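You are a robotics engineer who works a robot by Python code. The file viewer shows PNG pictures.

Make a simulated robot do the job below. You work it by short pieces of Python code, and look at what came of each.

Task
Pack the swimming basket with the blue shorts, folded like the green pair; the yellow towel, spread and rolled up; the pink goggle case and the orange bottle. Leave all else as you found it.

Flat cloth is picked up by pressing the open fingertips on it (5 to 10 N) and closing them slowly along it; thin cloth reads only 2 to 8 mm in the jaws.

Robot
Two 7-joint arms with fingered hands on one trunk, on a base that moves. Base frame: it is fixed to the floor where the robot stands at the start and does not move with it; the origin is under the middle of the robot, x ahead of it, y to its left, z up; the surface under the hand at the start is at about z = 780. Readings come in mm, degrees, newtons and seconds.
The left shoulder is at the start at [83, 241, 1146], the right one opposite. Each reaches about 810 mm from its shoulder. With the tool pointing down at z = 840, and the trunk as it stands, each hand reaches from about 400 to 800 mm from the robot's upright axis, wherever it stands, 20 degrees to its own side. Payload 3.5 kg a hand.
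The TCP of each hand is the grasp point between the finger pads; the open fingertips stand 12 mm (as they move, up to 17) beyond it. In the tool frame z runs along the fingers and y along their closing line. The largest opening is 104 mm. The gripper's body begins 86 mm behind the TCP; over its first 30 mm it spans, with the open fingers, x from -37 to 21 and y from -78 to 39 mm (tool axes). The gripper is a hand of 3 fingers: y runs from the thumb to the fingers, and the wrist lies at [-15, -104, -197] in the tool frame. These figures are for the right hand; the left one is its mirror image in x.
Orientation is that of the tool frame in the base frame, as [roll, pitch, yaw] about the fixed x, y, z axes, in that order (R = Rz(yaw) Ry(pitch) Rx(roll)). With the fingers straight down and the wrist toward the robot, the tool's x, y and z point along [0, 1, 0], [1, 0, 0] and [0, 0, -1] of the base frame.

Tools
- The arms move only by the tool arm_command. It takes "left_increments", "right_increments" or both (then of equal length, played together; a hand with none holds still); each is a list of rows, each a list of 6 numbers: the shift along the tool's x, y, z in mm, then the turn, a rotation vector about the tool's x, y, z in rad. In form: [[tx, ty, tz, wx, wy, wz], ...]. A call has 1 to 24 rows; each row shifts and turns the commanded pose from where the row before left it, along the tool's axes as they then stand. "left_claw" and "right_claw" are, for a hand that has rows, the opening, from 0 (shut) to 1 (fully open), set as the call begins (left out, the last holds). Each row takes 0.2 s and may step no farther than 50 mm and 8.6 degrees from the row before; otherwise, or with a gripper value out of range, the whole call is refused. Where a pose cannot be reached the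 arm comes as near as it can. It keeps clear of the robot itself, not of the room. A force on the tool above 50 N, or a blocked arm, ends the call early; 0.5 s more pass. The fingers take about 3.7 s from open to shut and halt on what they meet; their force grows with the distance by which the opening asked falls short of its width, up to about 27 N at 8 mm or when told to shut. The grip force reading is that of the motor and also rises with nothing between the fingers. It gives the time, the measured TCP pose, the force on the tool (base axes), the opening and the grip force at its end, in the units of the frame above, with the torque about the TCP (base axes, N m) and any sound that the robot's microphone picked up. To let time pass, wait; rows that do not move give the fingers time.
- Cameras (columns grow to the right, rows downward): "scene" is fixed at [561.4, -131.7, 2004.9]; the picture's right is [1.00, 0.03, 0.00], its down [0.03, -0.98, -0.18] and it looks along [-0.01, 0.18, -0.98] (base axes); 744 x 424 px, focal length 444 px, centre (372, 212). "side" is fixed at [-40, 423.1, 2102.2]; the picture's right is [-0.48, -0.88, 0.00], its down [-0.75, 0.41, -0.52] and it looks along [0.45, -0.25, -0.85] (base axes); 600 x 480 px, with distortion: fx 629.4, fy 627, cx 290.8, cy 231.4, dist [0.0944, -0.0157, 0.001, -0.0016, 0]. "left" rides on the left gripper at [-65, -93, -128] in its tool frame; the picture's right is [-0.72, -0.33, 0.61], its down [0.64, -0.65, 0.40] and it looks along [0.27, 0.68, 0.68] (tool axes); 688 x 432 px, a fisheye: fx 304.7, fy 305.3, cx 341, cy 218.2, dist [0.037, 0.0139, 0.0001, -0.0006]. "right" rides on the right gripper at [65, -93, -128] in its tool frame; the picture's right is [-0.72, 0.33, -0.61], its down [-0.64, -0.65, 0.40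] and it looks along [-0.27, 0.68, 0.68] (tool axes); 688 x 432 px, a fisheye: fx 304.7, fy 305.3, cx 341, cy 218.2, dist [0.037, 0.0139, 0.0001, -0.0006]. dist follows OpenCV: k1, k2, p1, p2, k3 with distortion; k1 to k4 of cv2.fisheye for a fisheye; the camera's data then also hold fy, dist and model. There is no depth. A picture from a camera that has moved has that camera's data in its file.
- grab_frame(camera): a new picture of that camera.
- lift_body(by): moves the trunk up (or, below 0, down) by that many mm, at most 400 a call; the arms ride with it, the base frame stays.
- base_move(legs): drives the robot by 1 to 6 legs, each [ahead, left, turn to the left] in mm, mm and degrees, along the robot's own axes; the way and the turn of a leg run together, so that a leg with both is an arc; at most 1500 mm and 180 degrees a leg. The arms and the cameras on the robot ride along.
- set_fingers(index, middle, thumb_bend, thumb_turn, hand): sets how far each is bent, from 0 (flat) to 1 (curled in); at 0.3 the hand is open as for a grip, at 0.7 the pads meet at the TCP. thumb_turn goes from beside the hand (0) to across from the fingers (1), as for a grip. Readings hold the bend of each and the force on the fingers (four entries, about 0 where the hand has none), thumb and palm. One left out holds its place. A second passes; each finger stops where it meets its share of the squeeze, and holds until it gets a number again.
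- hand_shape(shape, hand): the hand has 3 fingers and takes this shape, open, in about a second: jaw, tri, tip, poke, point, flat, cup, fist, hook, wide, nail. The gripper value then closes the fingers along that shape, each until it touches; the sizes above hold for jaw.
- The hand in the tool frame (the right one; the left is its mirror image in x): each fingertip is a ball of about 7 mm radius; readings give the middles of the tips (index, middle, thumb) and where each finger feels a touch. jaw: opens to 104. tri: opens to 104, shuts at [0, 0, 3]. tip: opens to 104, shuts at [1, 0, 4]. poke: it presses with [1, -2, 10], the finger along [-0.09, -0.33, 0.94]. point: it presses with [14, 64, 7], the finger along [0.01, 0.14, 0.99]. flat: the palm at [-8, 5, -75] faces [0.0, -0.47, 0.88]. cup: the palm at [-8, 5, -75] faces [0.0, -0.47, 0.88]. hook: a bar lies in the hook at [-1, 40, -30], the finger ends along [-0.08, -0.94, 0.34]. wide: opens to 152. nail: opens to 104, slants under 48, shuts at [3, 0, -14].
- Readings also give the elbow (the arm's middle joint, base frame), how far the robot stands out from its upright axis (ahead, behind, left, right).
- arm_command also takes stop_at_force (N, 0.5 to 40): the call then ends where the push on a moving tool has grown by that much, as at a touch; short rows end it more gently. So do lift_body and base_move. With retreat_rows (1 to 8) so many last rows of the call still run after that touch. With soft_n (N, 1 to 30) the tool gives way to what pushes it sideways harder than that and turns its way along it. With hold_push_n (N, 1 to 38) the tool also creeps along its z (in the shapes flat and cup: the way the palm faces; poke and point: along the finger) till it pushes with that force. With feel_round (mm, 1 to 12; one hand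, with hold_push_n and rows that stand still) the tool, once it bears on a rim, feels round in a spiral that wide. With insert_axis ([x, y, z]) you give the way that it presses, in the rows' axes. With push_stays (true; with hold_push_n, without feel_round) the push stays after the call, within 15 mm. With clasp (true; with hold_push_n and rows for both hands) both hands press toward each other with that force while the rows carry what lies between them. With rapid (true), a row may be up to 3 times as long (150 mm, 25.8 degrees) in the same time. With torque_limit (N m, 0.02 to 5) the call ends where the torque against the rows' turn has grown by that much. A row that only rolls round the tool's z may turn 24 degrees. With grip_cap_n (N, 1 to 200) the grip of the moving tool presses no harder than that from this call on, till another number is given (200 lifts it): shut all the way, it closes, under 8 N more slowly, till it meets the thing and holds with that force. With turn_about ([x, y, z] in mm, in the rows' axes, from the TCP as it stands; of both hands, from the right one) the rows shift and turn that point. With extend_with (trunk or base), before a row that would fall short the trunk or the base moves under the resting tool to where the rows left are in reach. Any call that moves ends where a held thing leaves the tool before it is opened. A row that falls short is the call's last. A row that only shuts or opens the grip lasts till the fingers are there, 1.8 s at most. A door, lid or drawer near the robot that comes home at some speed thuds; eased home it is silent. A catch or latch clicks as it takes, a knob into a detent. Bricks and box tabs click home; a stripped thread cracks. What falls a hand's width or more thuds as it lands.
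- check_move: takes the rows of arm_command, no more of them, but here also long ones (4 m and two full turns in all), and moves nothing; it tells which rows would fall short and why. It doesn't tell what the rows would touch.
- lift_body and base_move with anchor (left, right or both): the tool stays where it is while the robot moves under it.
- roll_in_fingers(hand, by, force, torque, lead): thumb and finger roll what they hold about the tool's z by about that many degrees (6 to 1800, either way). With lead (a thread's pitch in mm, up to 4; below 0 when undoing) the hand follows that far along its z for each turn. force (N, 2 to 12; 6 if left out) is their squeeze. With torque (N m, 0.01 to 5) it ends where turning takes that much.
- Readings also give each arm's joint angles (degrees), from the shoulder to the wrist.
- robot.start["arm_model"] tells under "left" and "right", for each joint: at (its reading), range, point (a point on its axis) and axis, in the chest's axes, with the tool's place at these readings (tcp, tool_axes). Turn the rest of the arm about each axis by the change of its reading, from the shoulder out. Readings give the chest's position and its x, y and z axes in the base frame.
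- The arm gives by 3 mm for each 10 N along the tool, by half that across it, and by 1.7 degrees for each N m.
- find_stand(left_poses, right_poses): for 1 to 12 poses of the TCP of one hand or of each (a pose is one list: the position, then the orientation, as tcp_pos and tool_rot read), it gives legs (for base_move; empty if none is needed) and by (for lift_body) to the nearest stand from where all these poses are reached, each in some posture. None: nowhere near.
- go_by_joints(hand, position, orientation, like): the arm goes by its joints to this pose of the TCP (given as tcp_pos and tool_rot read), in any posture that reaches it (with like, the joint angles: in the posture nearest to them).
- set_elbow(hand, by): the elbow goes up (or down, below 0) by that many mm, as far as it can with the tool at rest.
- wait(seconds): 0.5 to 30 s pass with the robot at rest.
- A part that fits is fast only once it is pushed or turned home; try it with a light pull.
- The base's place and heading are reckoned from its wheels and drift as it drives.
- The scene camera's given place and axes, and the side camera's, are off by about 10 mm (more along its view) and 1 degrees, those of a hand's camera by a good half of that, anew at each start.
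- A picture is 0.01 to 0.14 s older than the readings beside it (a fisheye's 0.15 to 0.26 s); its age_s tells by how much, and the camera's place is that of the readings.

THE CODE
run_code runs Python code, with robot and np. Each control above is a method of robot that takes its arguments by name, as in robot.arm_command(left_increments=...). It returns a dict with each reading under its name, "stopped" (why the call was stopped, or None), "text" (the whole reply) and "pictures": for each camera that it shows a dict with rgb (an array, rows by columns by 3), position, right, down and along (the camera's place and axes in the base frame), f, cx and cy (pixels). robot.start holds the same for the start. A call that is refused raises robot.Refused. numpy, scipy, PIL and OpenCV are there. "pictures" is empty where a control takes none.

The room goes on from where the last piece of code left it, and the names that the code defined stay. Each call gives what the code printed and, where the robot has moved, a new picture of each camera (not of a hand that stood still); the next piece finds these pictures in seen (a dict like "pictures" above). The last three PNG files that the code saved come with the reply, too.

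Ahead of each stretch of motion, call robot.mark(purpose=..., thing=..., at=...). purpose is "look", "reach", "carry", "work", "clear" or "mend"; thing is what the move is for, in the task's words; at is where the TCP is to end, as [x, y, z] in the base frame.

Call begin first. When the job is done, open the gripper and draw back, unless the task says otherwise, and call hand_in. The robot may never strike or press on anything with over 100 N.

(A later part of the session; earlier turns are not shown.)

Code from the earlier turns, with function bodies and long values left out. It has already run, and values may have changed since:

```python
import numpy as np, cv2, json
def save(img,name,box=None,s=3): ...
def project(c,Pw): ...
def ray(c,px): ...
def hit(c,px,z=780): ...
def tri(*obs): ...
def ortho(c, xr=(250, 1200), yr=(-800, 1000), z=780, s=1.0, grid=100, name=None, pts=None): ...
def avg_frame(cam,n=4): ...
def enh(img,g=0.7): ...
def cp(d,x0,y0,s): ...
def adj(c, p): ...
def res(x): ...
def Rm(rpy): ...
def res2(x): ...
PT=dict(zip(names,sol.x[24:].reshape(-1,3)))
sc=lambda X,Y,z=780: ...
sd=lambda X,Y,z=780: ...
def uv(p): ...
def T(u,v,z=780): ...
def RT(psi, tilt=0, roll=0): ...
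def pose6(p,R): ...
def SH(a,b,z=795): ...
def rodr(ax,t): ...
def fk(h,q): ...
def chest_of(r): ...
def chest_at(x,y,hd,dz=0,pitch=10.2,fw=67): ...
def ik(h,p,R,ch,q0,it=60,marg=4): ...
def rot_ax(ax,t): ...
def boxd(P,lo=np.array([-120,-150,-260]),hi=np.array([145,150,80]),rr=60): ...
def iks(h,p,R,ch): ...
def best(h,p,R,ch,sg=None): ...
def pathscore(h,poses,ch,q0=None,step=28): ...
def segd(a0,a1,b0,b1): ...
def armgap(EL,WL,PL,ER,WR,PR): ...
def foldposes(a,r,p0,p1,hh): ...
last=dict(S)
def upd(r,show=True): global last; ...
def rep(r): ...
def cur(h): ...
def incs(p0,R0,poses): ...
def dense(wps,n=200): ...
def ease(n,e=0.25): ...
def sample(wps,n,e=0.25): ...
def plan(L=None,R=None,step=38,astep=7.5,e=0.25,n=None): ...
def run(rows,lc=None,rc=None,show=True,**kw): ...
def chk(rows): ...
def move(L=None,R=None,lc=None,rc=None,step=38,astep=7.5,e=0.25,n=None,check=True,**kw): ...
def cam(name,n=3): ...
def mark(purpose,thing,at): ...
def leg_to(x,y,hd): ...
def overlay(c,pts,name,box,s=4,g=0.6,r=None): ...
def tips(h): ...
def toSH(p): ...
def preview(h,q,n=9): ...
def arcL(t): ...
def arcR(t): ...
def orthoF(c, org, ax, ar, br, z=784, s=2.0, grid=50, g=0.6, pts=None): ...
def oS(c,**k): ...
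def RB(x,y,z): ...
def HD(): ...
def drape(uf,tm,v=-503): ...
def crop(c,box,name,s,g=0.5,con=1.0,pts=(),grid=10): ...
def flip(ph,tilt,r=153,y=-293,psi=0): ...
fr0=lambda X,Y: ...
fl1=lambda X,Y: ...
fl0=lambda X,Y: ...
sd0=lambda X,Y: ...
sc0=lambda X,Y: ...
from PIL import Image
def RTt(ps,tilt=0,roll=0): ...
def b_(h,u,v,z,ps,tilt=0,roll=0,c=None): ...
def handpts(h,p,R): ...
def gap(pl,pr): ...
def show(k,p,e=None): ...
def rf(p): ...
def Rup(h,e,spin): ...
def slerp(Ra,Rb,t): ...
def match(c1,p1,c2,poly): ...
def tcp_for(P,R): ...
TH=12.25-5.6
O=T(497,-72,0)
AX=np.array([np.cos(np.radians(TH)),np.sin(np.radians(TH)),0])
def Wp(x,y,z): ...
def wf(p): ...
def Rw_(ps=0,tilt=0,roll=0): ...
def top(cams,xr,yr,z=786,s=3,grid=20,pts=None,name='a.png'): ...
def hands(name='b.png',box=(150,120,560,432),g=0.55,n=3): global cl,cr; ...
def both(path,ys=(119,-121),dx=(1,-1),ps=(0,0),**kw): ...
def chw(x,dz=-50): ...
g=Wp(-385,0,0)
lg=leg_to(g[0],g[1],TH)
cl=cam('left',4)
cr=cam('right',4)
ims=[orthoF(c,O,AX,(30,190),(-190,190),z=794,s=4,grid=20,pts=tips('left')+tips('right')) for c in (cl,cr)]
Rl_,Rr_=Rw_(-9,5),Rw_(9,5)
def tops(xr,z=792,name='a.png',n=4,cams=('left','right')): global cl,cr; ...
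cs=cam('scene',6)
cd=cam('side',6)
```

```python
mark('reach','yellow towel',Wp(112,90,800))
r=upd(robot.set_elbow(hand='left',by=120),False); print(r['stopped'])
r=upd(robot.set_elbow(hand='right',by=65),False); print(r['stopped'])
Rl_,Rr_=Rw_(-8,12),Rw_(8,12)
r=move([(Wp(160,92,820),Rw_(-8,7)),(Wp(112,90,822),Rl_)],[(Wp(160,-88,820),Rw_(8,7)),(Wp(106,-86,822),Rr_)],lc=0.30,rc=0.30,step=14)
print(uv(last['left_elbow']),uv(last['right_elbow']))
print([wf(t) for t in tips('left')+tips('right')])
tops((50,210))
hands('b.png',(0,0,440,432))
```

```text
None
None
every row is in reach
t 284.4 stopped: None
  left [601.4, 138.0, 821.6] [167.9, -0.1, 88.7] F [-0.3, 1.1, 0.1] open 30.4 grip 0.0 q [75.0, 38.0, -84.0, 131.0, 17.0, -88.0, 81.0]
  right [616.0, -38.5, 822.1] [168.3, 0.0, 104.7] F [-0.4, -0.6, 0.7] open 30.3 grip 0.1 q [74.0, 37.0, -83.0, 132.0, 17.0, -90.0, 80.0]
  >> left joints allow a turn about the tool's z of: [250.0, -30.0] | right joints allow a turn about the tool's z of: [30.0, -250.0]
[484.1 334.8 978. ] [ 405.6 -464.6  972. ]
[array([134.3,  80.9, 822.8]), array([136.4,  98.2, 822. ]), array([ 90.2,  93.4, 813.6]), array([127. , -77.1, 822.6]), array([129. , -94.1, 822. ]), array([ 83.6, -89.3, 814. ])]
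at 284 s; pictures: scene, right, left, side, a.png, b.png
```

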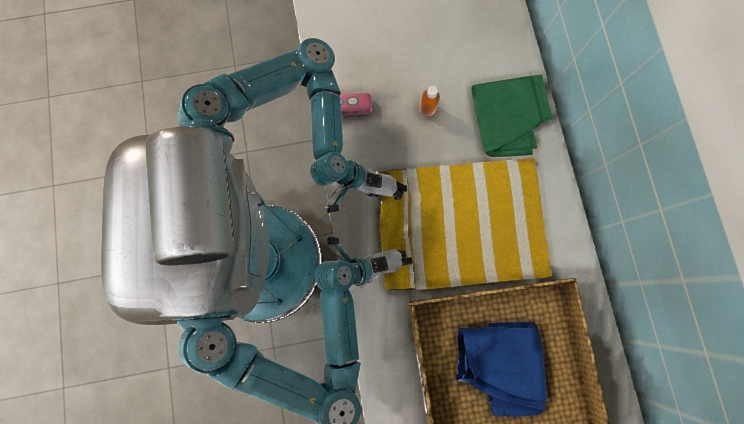

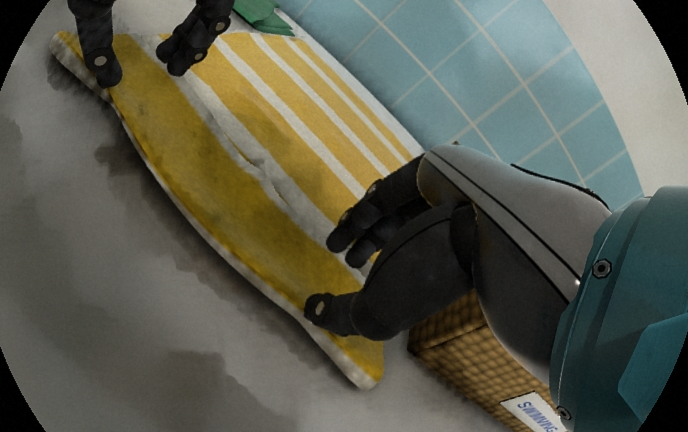

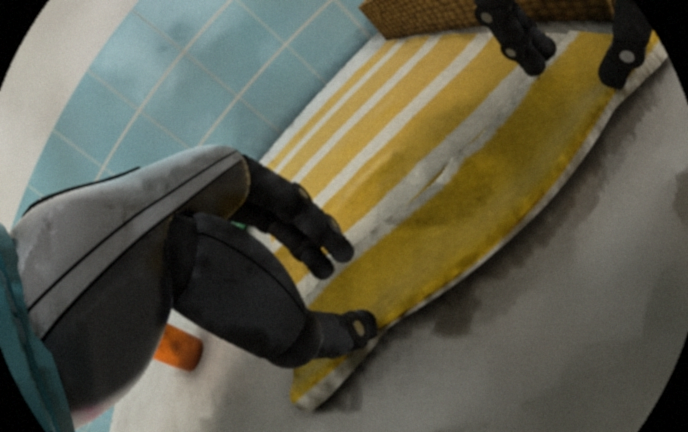

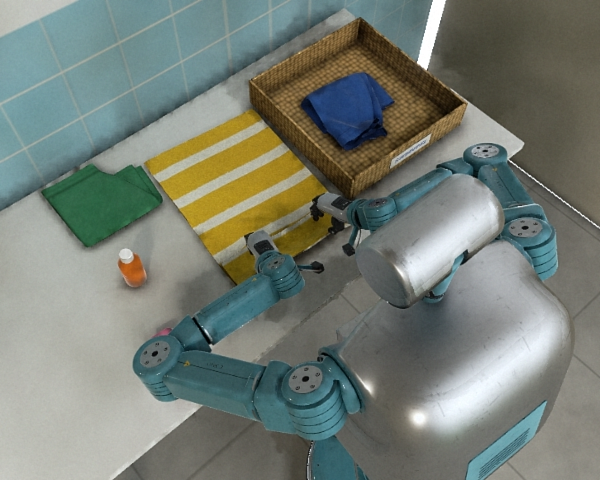

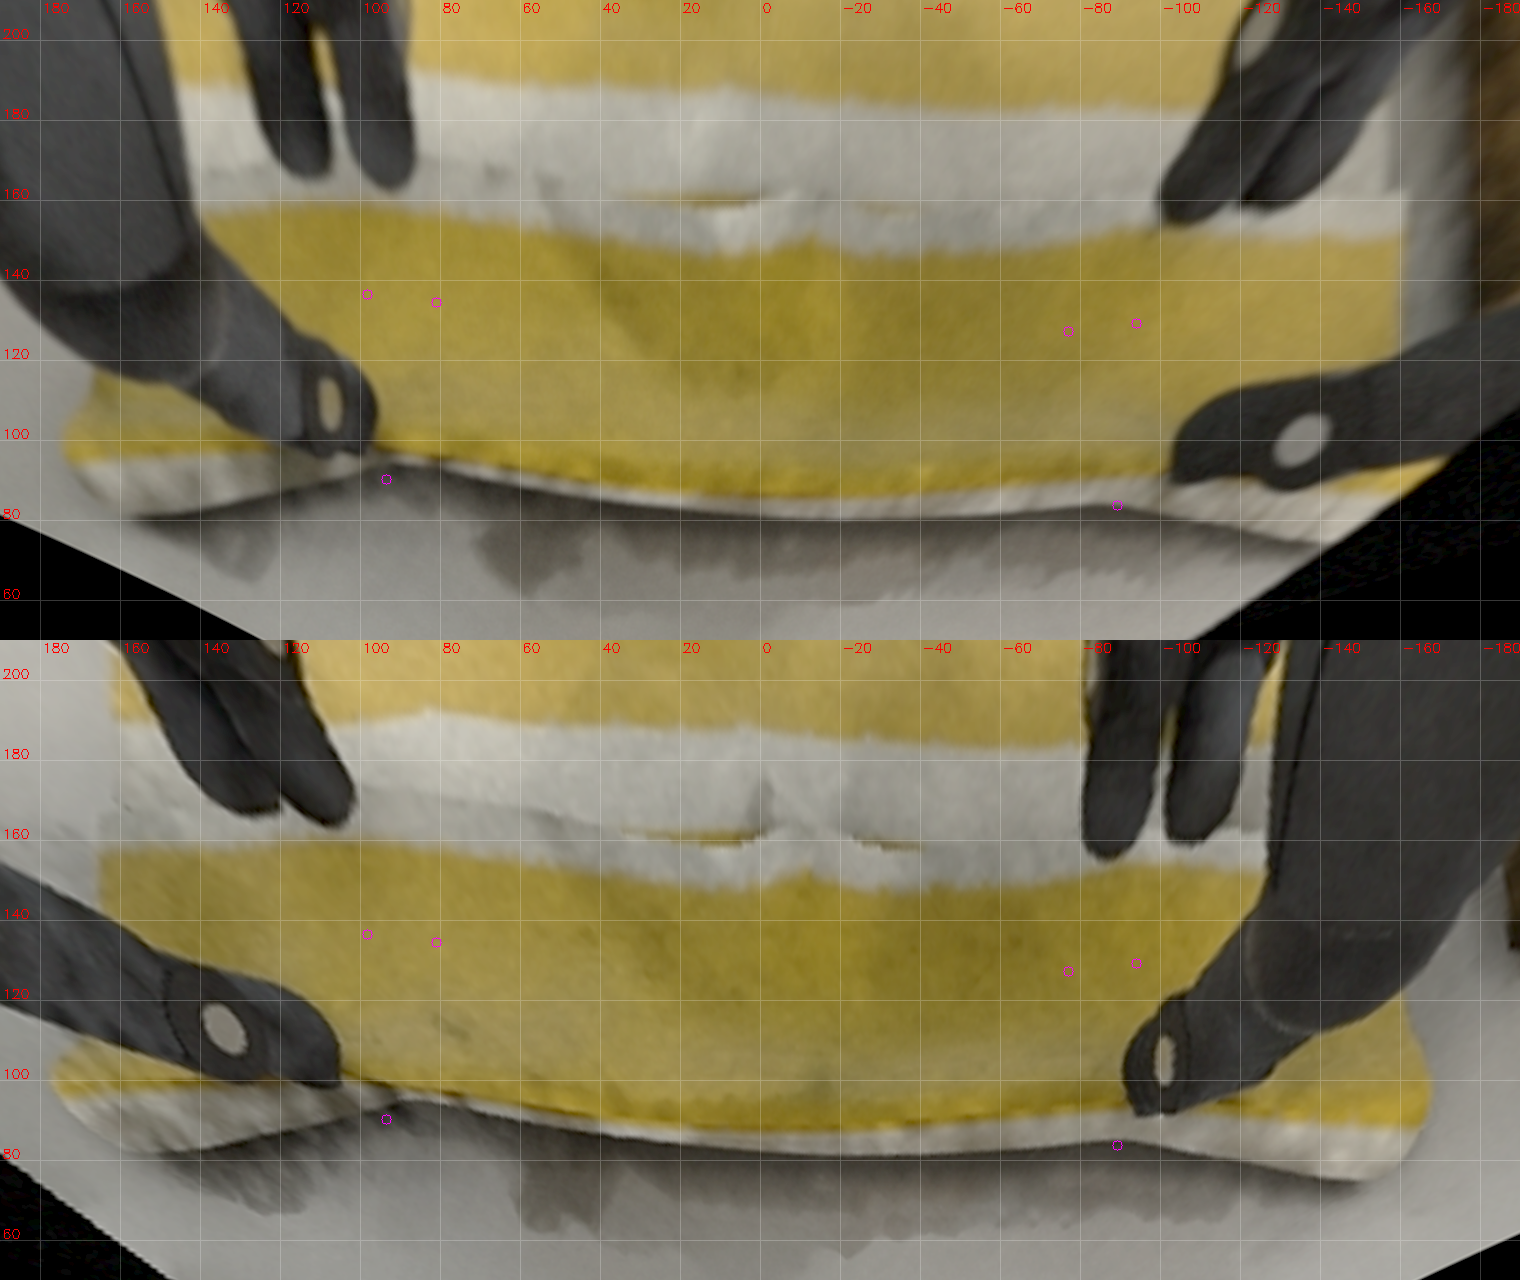

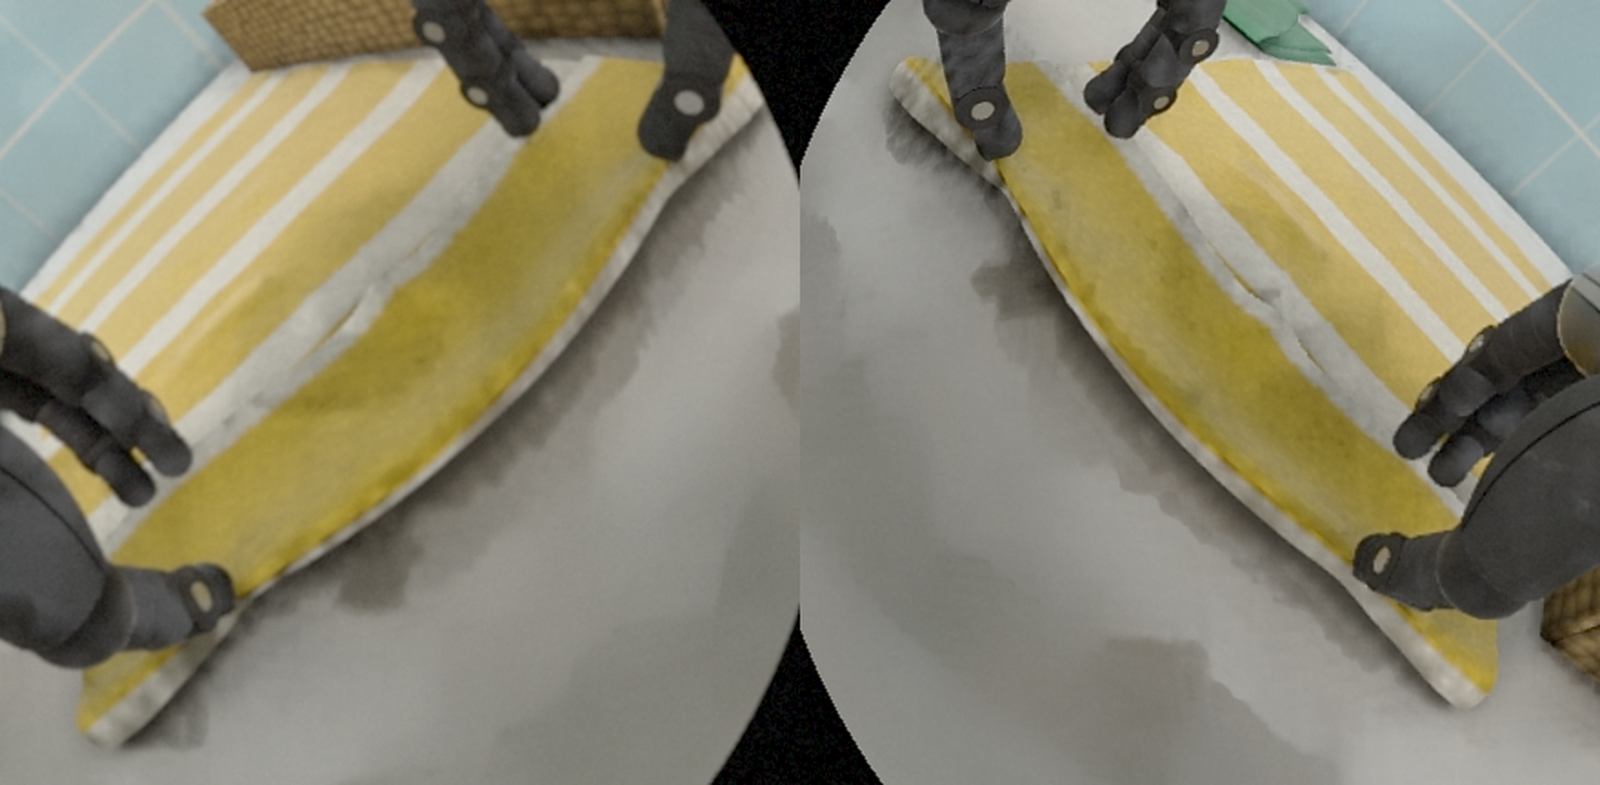

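```python
cs=cam('scene',4); sd=cam('side',4)
top([cs,sd],(-30,580),(-260,260),z=788,s=1.5,grid=50,name='c.png')
tops((40,260),z=792,name='a.png')
hands('b.png',box=(100,60,620,432))
```

```text
at 284 s; pictures: c.png, a.png, b.png
```

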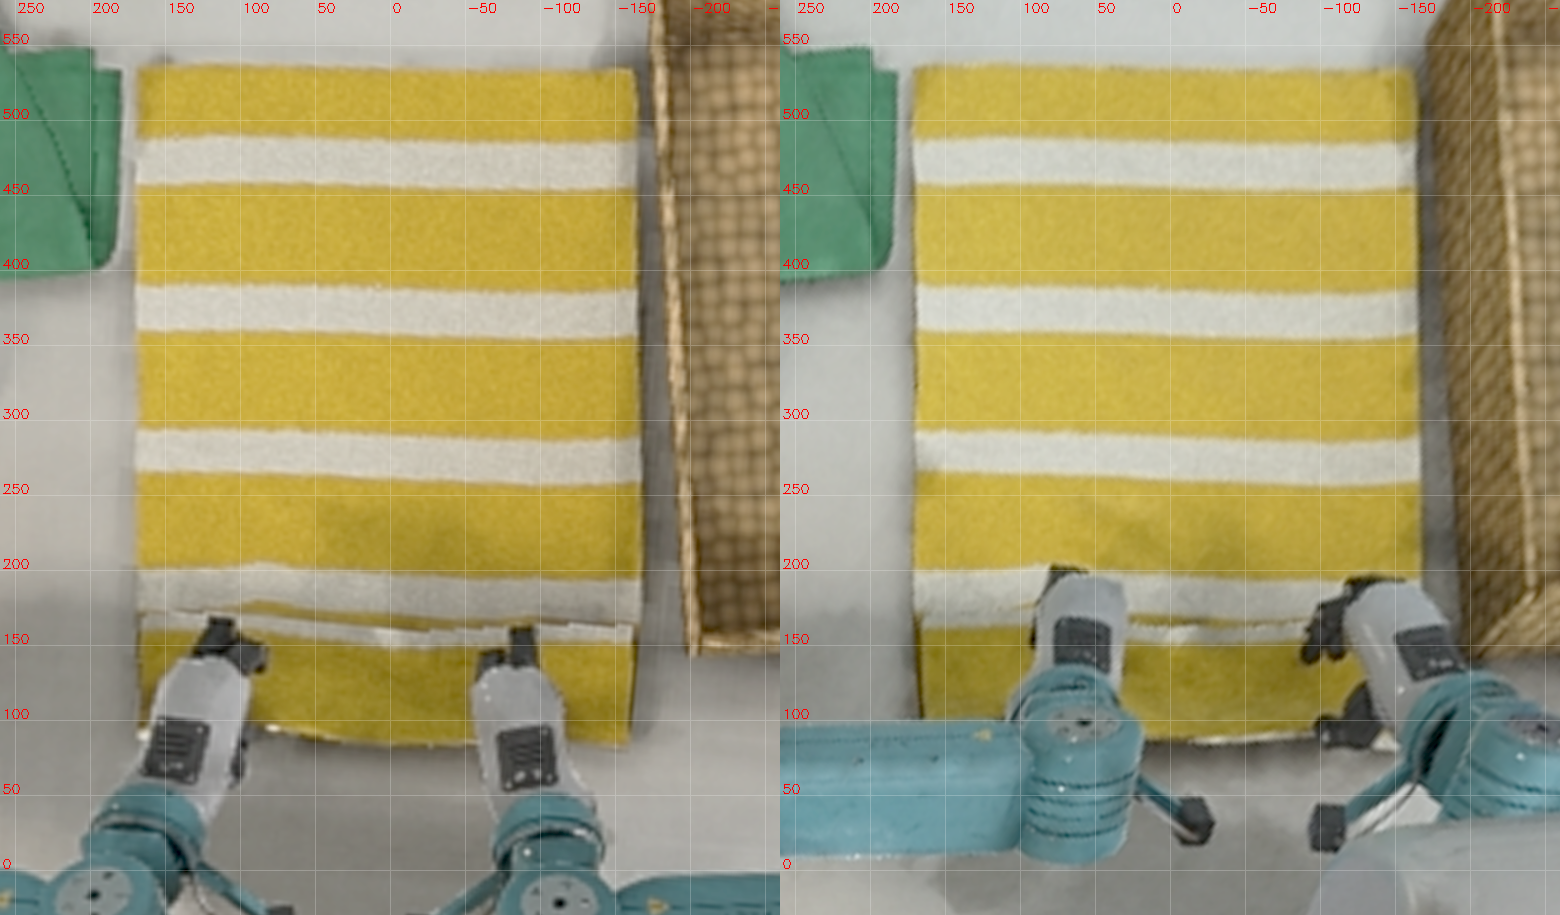

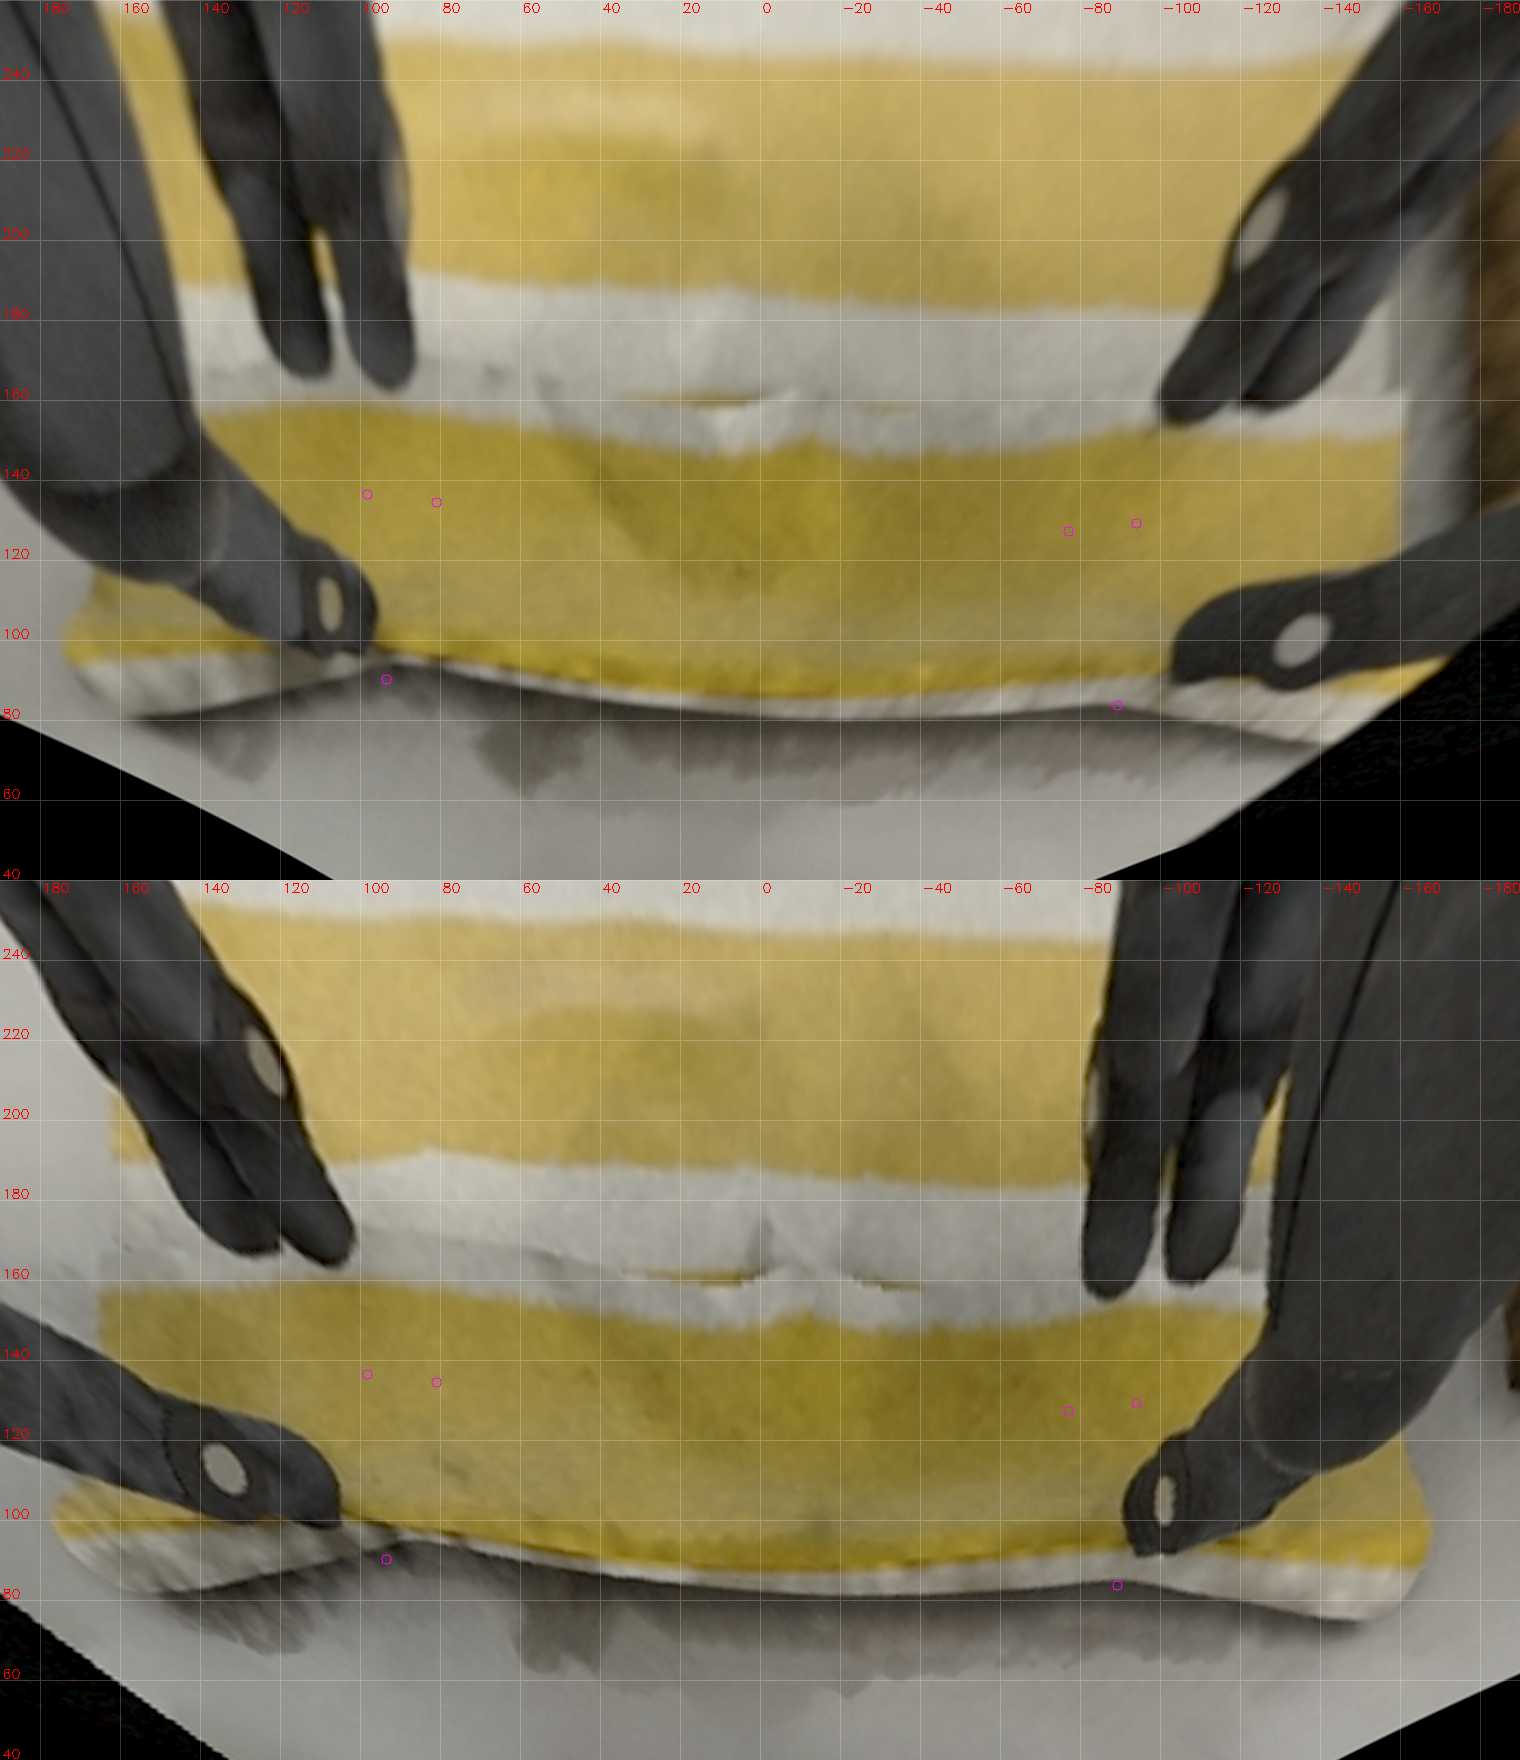

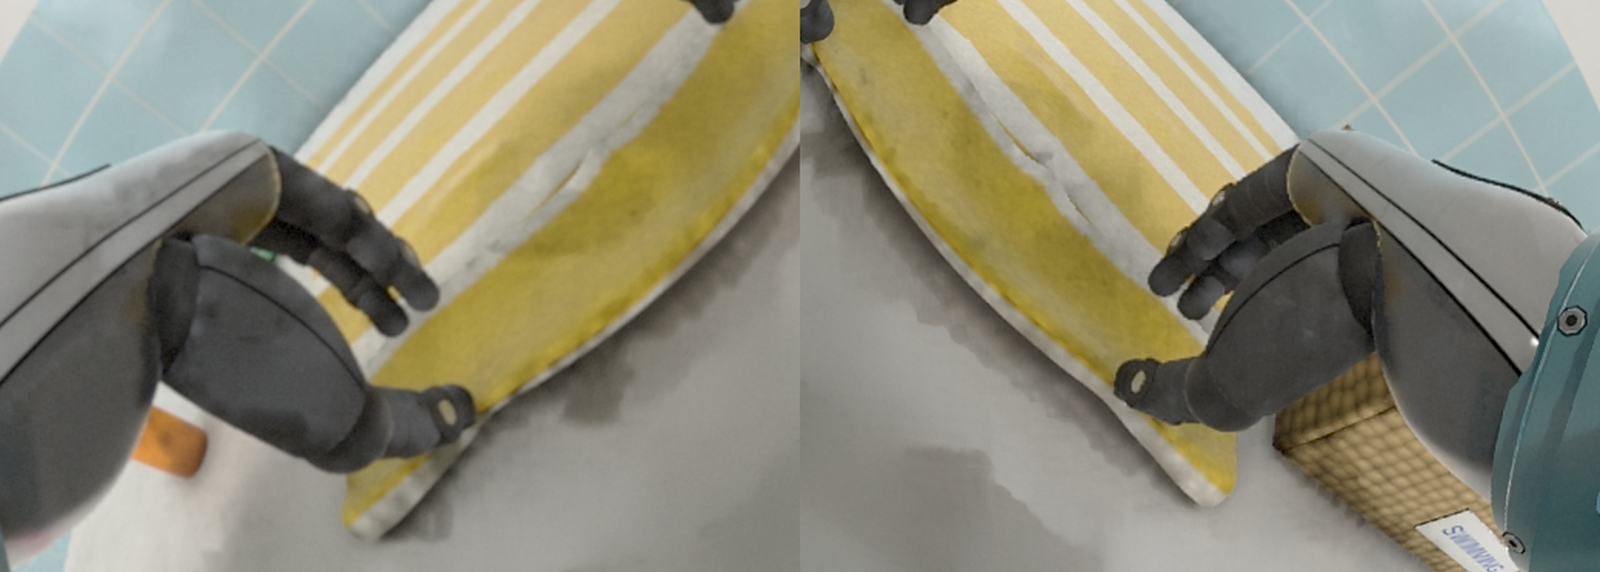

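```python
for h in('left','right'): print(h,[wf(t) for t in tips(h)])
print([k for k in last.keys()])
```

```text
left [array([134.3,  80.9, 822.8]), array([136.4,  98.2, 822. ]), array([ 90.2,  93.4, 813.6])]
right [array([127. , -77.1, 822.6]), array([129. , -94.1, 822. ]), array([ 83.6, -89.3, 814. ])]
['stopped', 'text', 't', 'left_tcp_pos', 'left_tool_rot', 'left_ft_force', 'left_moment', 'left_opening', 'left_finger_force', 'left_shape', 'left_bend', 'left_finger forces', 'left_fingertips', 'left_joint angles', 'left_elbow', 'right_tcp_pos', 'right_tool_rot', 'right_ft_force', 'right_moment', 'right_opening', 'right_finger_force', 'right_shape', 'right_bend', 'right_finger forces', 'right_fingertips', 'right_joint angles', 'right_elbow', 'trunk travel left (down, up)', 'robot x, y, heading', 'stands out', 'chest position', 'chest axes', 'pictures', 'arm_model', "left joints allow a turn about the tool's z of", "right joints allow a turn about the tool's z of", 'left_mean force', 'right_mean force']
at 284 s; pictures: none, as the robot has not moved
```

```python
def tilt_of(R): return float(np.degrees(np.arcsin(R[2,1])))
def st():
    for h in('left','right'):
        p,R=cur(h); t=tips(h)
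        print(h,'tcp',wf(p),'tilt %.1f'%tilt_of(R),'open',last[h+'_opening'],'grip',last[h+'_finger_force'],'F',last[h+'_ft_force'],'ff',last[h+'_finger forces'],'| idx',wf(t[0]),'mid',wf(t[1]),'th',wf(t[2]),'| elbow',np.round(uv(last[h+'_elbow'])))
def xrows(L=None,R=None):
    return {h:incs(*cur(h),w) for h,w in(('left',L),('right',R)) if w}
YS=dict(left=90,right=-86); PS=dict(left=-8,right=8)
def pz(h,x,z,t,y=None): return (Wp(x,YS[h] if y is None else y,z),Rw_(PS[h],t))
mark('reach','yellow towel',Wp(108,90,797))
r=move([pz('left',108.5,811,8),pz('left',108,801,7)],[pz('right',100.5,811,8),pz('right',99.7,801,7)],n=4,show=False)
r=upd(robot.arm_command(left_increments=[[0]*6]*5,right_increments=[[0]*6]*5,hold_push_n=6),False)
print(r['stopped']); st()
hands('b.png',box=(230,220,480,400))
```

```text
every row is in reach
None
left tcp [108.9  89.7 795.5] tilt 7.2 open 30.9 grip 0.1 F [-0.5, 1.0, 3.3] ff [0.0, 0.0, 0.0, 0.0, 0.3, 0.0] | idx [131.5  80.  794.6] mid [133.5  97.4 794. ] th [ 86.7  92.6 789.4] | elbow [483. 330. 970.]
right tcp [101.1 -85.8 796.2] tilt 7.3 open 31.3 grip 0.1 F [-1.1, -1.6, 5.1] ff [0.0, 0.0, 0.0, 0.0, 2.1, 0.1] | idx [122.3 -76.5 795. ] mid [124.3 -93.5 794.3] th [ 78.4 -88.7 789.8] | elbow [ 405. -462.  967.]
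at 287 s; pictures: scene, right, left, side, b.png
```

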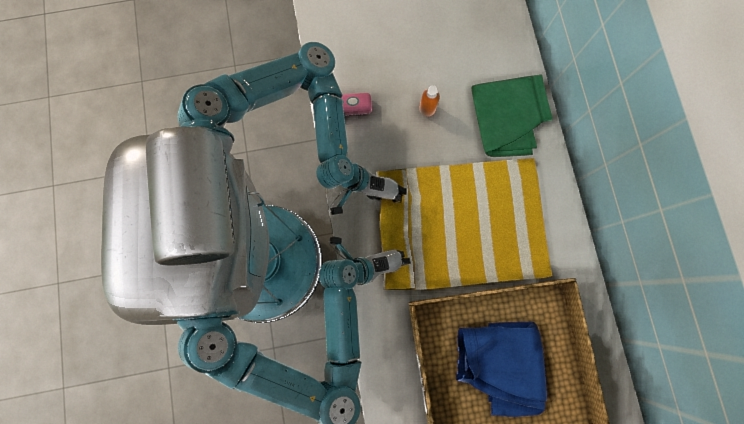

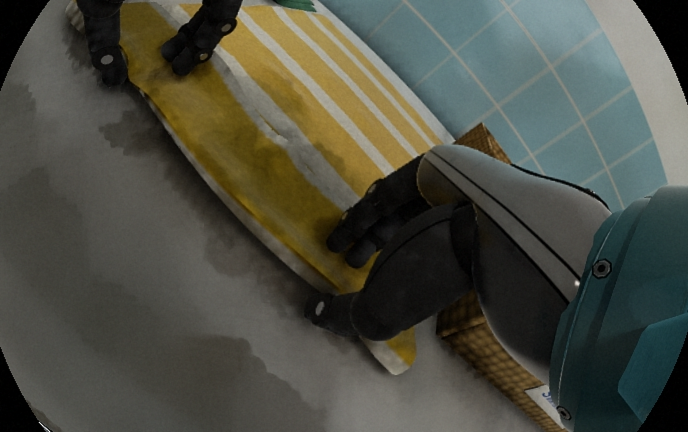

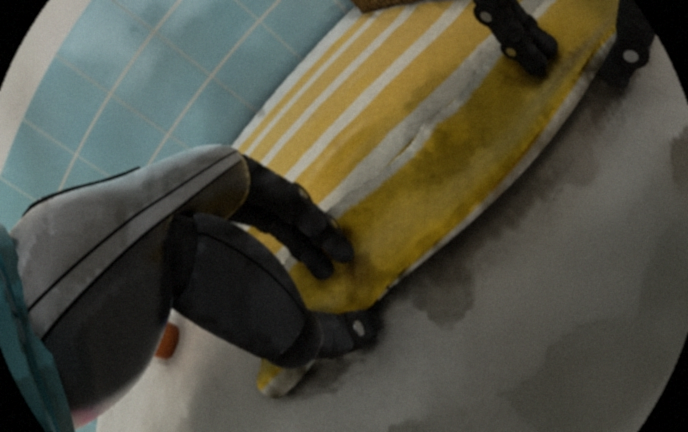

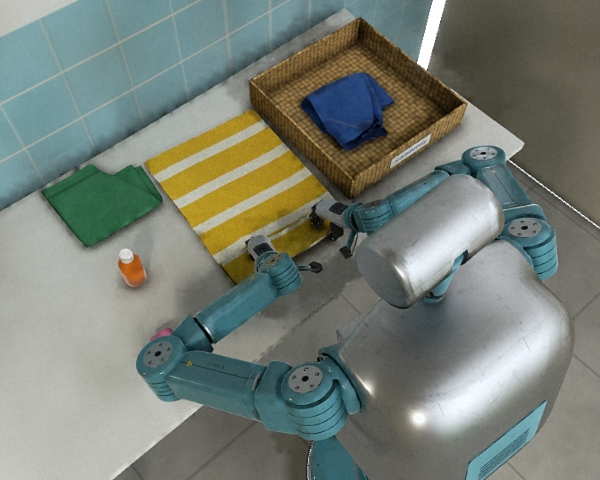

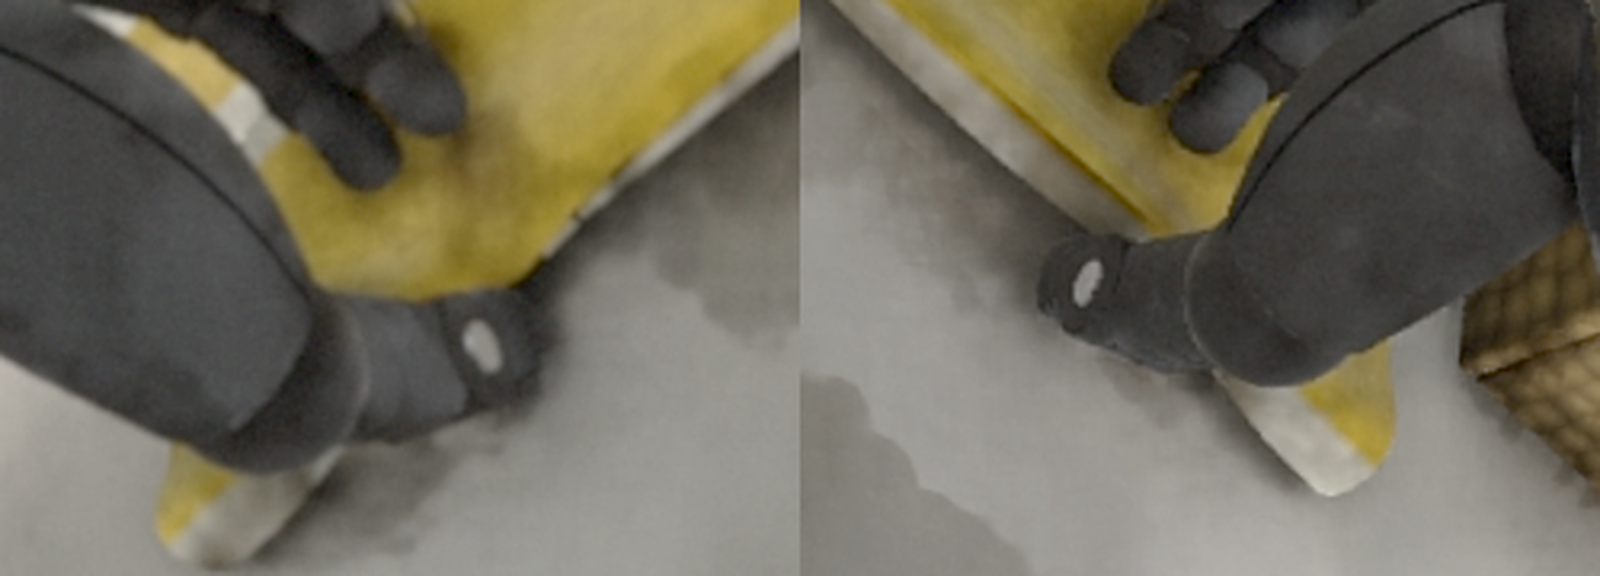

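```python
def aboutF(h,F,t,g,side=1):
    # pose such that finger (side=1) or thumb (side=-1) ball centre is at towel (x,z)=F, for tilt t and gap g
    R=Rw_(PS[h],t); yy=side*(g/2+7.3); zz=4.2 if side>0 else 3.3
    d=R@np.array([0,yy,zz]); 
    return (Wp(F[0]-d@AX,YS[h],F[1]-d[2]),R)
Fp={h:wf((tips(h)[0]+tips(h)[1])/2)[[0,2]] for h in YS}; print(Fp)
seq=[(7,25.5),(2,22),(-6,22),(-14,22)]
W={h:[aboutF(h,Fp[h]+[0,-0.3],t,g) for t,g in seq] for h in YS}
rows=xrows(W['left'],W['right'])
mark('work','yellow towel',W['left'][-1][0])
if chk(rows): r=run(rows,22/104,22/104,show=False)
print(r['stopped']); st()
hands('b.png',box=(130,0,480,400))
```

```text
{'left': array([132.5, 794.3]), 'right': array([123.3, 794.7])}
every row is in reach
None
left tcp [116.2  90.2 801.1] tilt -14.1 open 13.4 grip 0.7 F [0.0, 0.9, 1.1] ff [0.0, 0.0, 0.1, 0.0, 0.0, 0.1] | idx [126.9  82.5 795.2] mid [129.   99.5 795.1] th [103.8  91.2 802. ] | elbow [505. 305. 991.]
right tcp [106.4 -85.6 801.8] tilt -14.1 open 12.1 grip 0.6 F [-0.9, -0.4, 1.3] ff [0.0, 0.0, 0.0, 0.1, 0.0, 0.0] | idx [116.2 -77.9 795.4] mid [120.3 -95.1 795.9] th [ 92.  -88.3 802.5] | elbow [ 432. -441.  987.]
at 289 s; pictures: scene, right, left, side, b.png
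```

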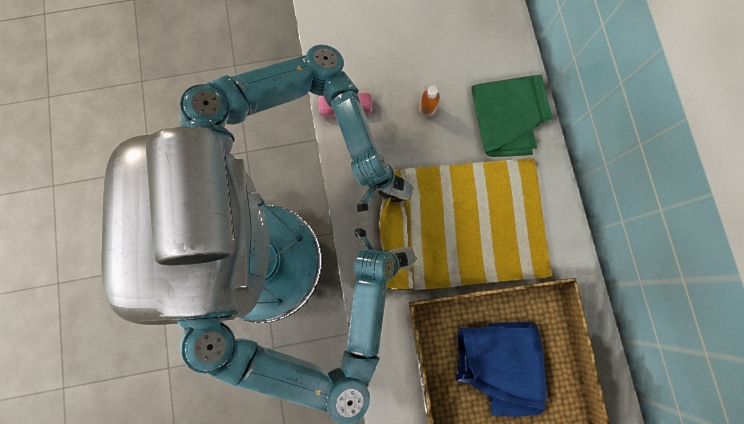

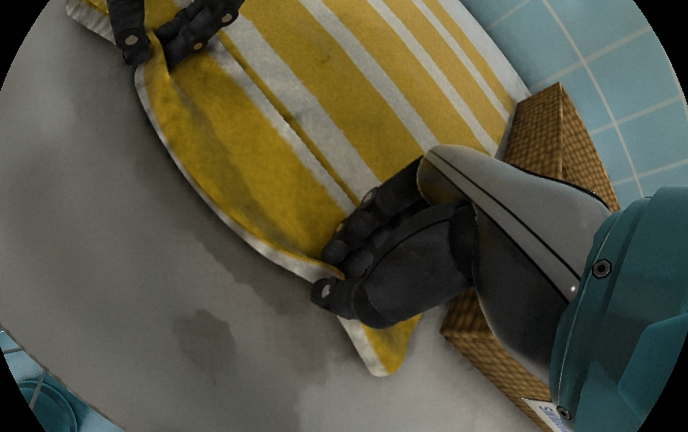

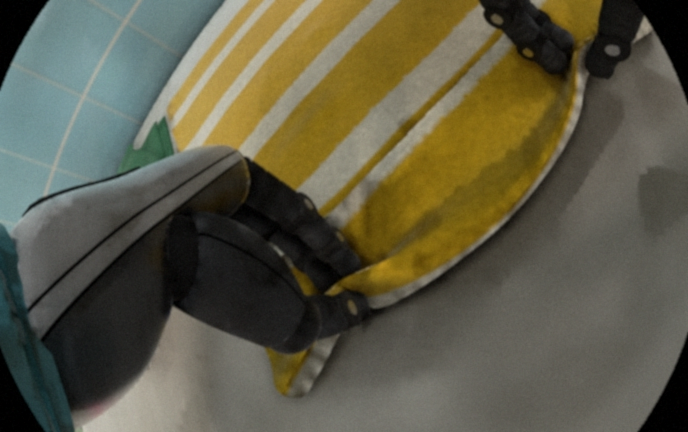

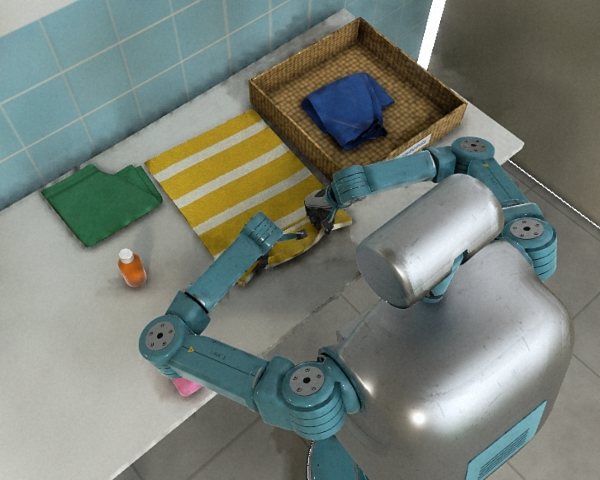

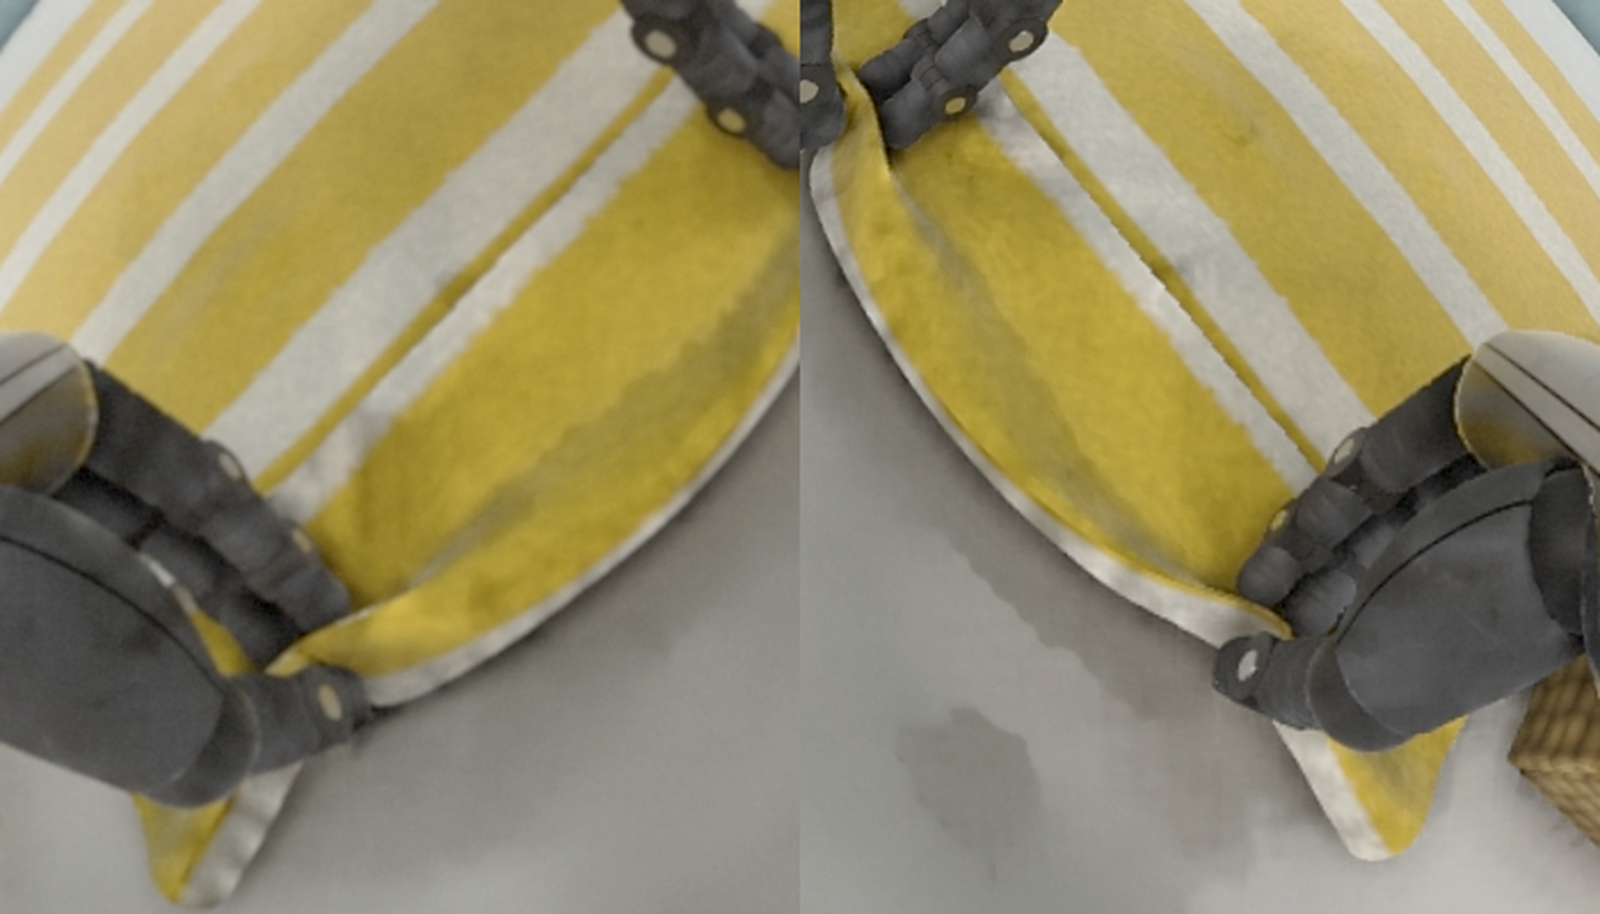

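```python
Fp={h:wf((tips(h)[0]+tips(h)[1])/2)[[0,2]] for h in YS}; print(Fp)
seq=[(-16,10),(-19,7),(-22,6),(-25,6),(-27,6),(-28,6)]
W={h:[aboutF(h,Fp[h]+[0,0.2*i],t,g) for i,(t,g) in enumerate(seq)] for h in YS}
rows=xrows(W['left'],W['right'])
if chk(rows): r=run(rows,0,0,show=False)
print(r['stopped']); st()
if min(last['left_finger_force'],last['right_finger_force'])>10:
    r=move([pz('left',121,815,-34,92),pz('left',128,826,-42,94)],[pz('right',113,815,-34,-88),pz('right',122,826,-42,-90)],n=5,show=False)
    st()
hands('b.png',box=(100,0,500,432))
```

```text
{'left': array([127.9, 795.1]), 'right': array([118.3, 795.6])}
every row is in reach
None
left tcp [121.2  89.8 804.1] tilt -28.1 open 2.4 grip 27.2 F [0.7, -0.1, 0.4] ff [0.0, 0.1, 0.0, 0.1, 0.0, 0.0] | idx [123.3  81.1 799. ] mid [128.4 100.7 797.4] th [114.9  91.2 805.3] | elbow [ 519.  275. 1003.]
right tcp [111.2 -86.  804.2] tilt -27.9 open 4.2 grip 27.5 F [0.0, 1.0, -0.1] ff [0.1, 0.0, 0.0, 0.0, 0.0, 0.0] | idx [115.6 -77.3 797.6] mid [116.7 -96.2 799. ] th [103.8 -86.  805.6] | elbow [ 450. -417.  999.]
every row is in reach
left tcp [127.4  91.1 825.7] tilt -42.0 open 2.0 grip 26.3 F [1.3, -7.2, -1.0] ff [0.0, 0.0, 0.0, 0.1, 0.0, 0.0] | idx [130.3  85.9 818.4] mid [132.3 102.2 818.8] th [123.2  95.  828.8] | elbow [ 532.  239. 1017.]
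right tcp [122.3 -87.9 826.3] tilt -42.1 open 2.7 grip 27.2 F [0.2, 6.0, 0.0] ff [0.1, 0.0, 0.0, 0.0, 0.0, 0.0] | idx [124.8 -80.5 817.9] mid [126.9 -99.3 820.9] th [115.6 -88.8 830.2] | elbow [ 469. -383. 1014.]
at 293 s; pictures: scene, right, left, side, b.png
```

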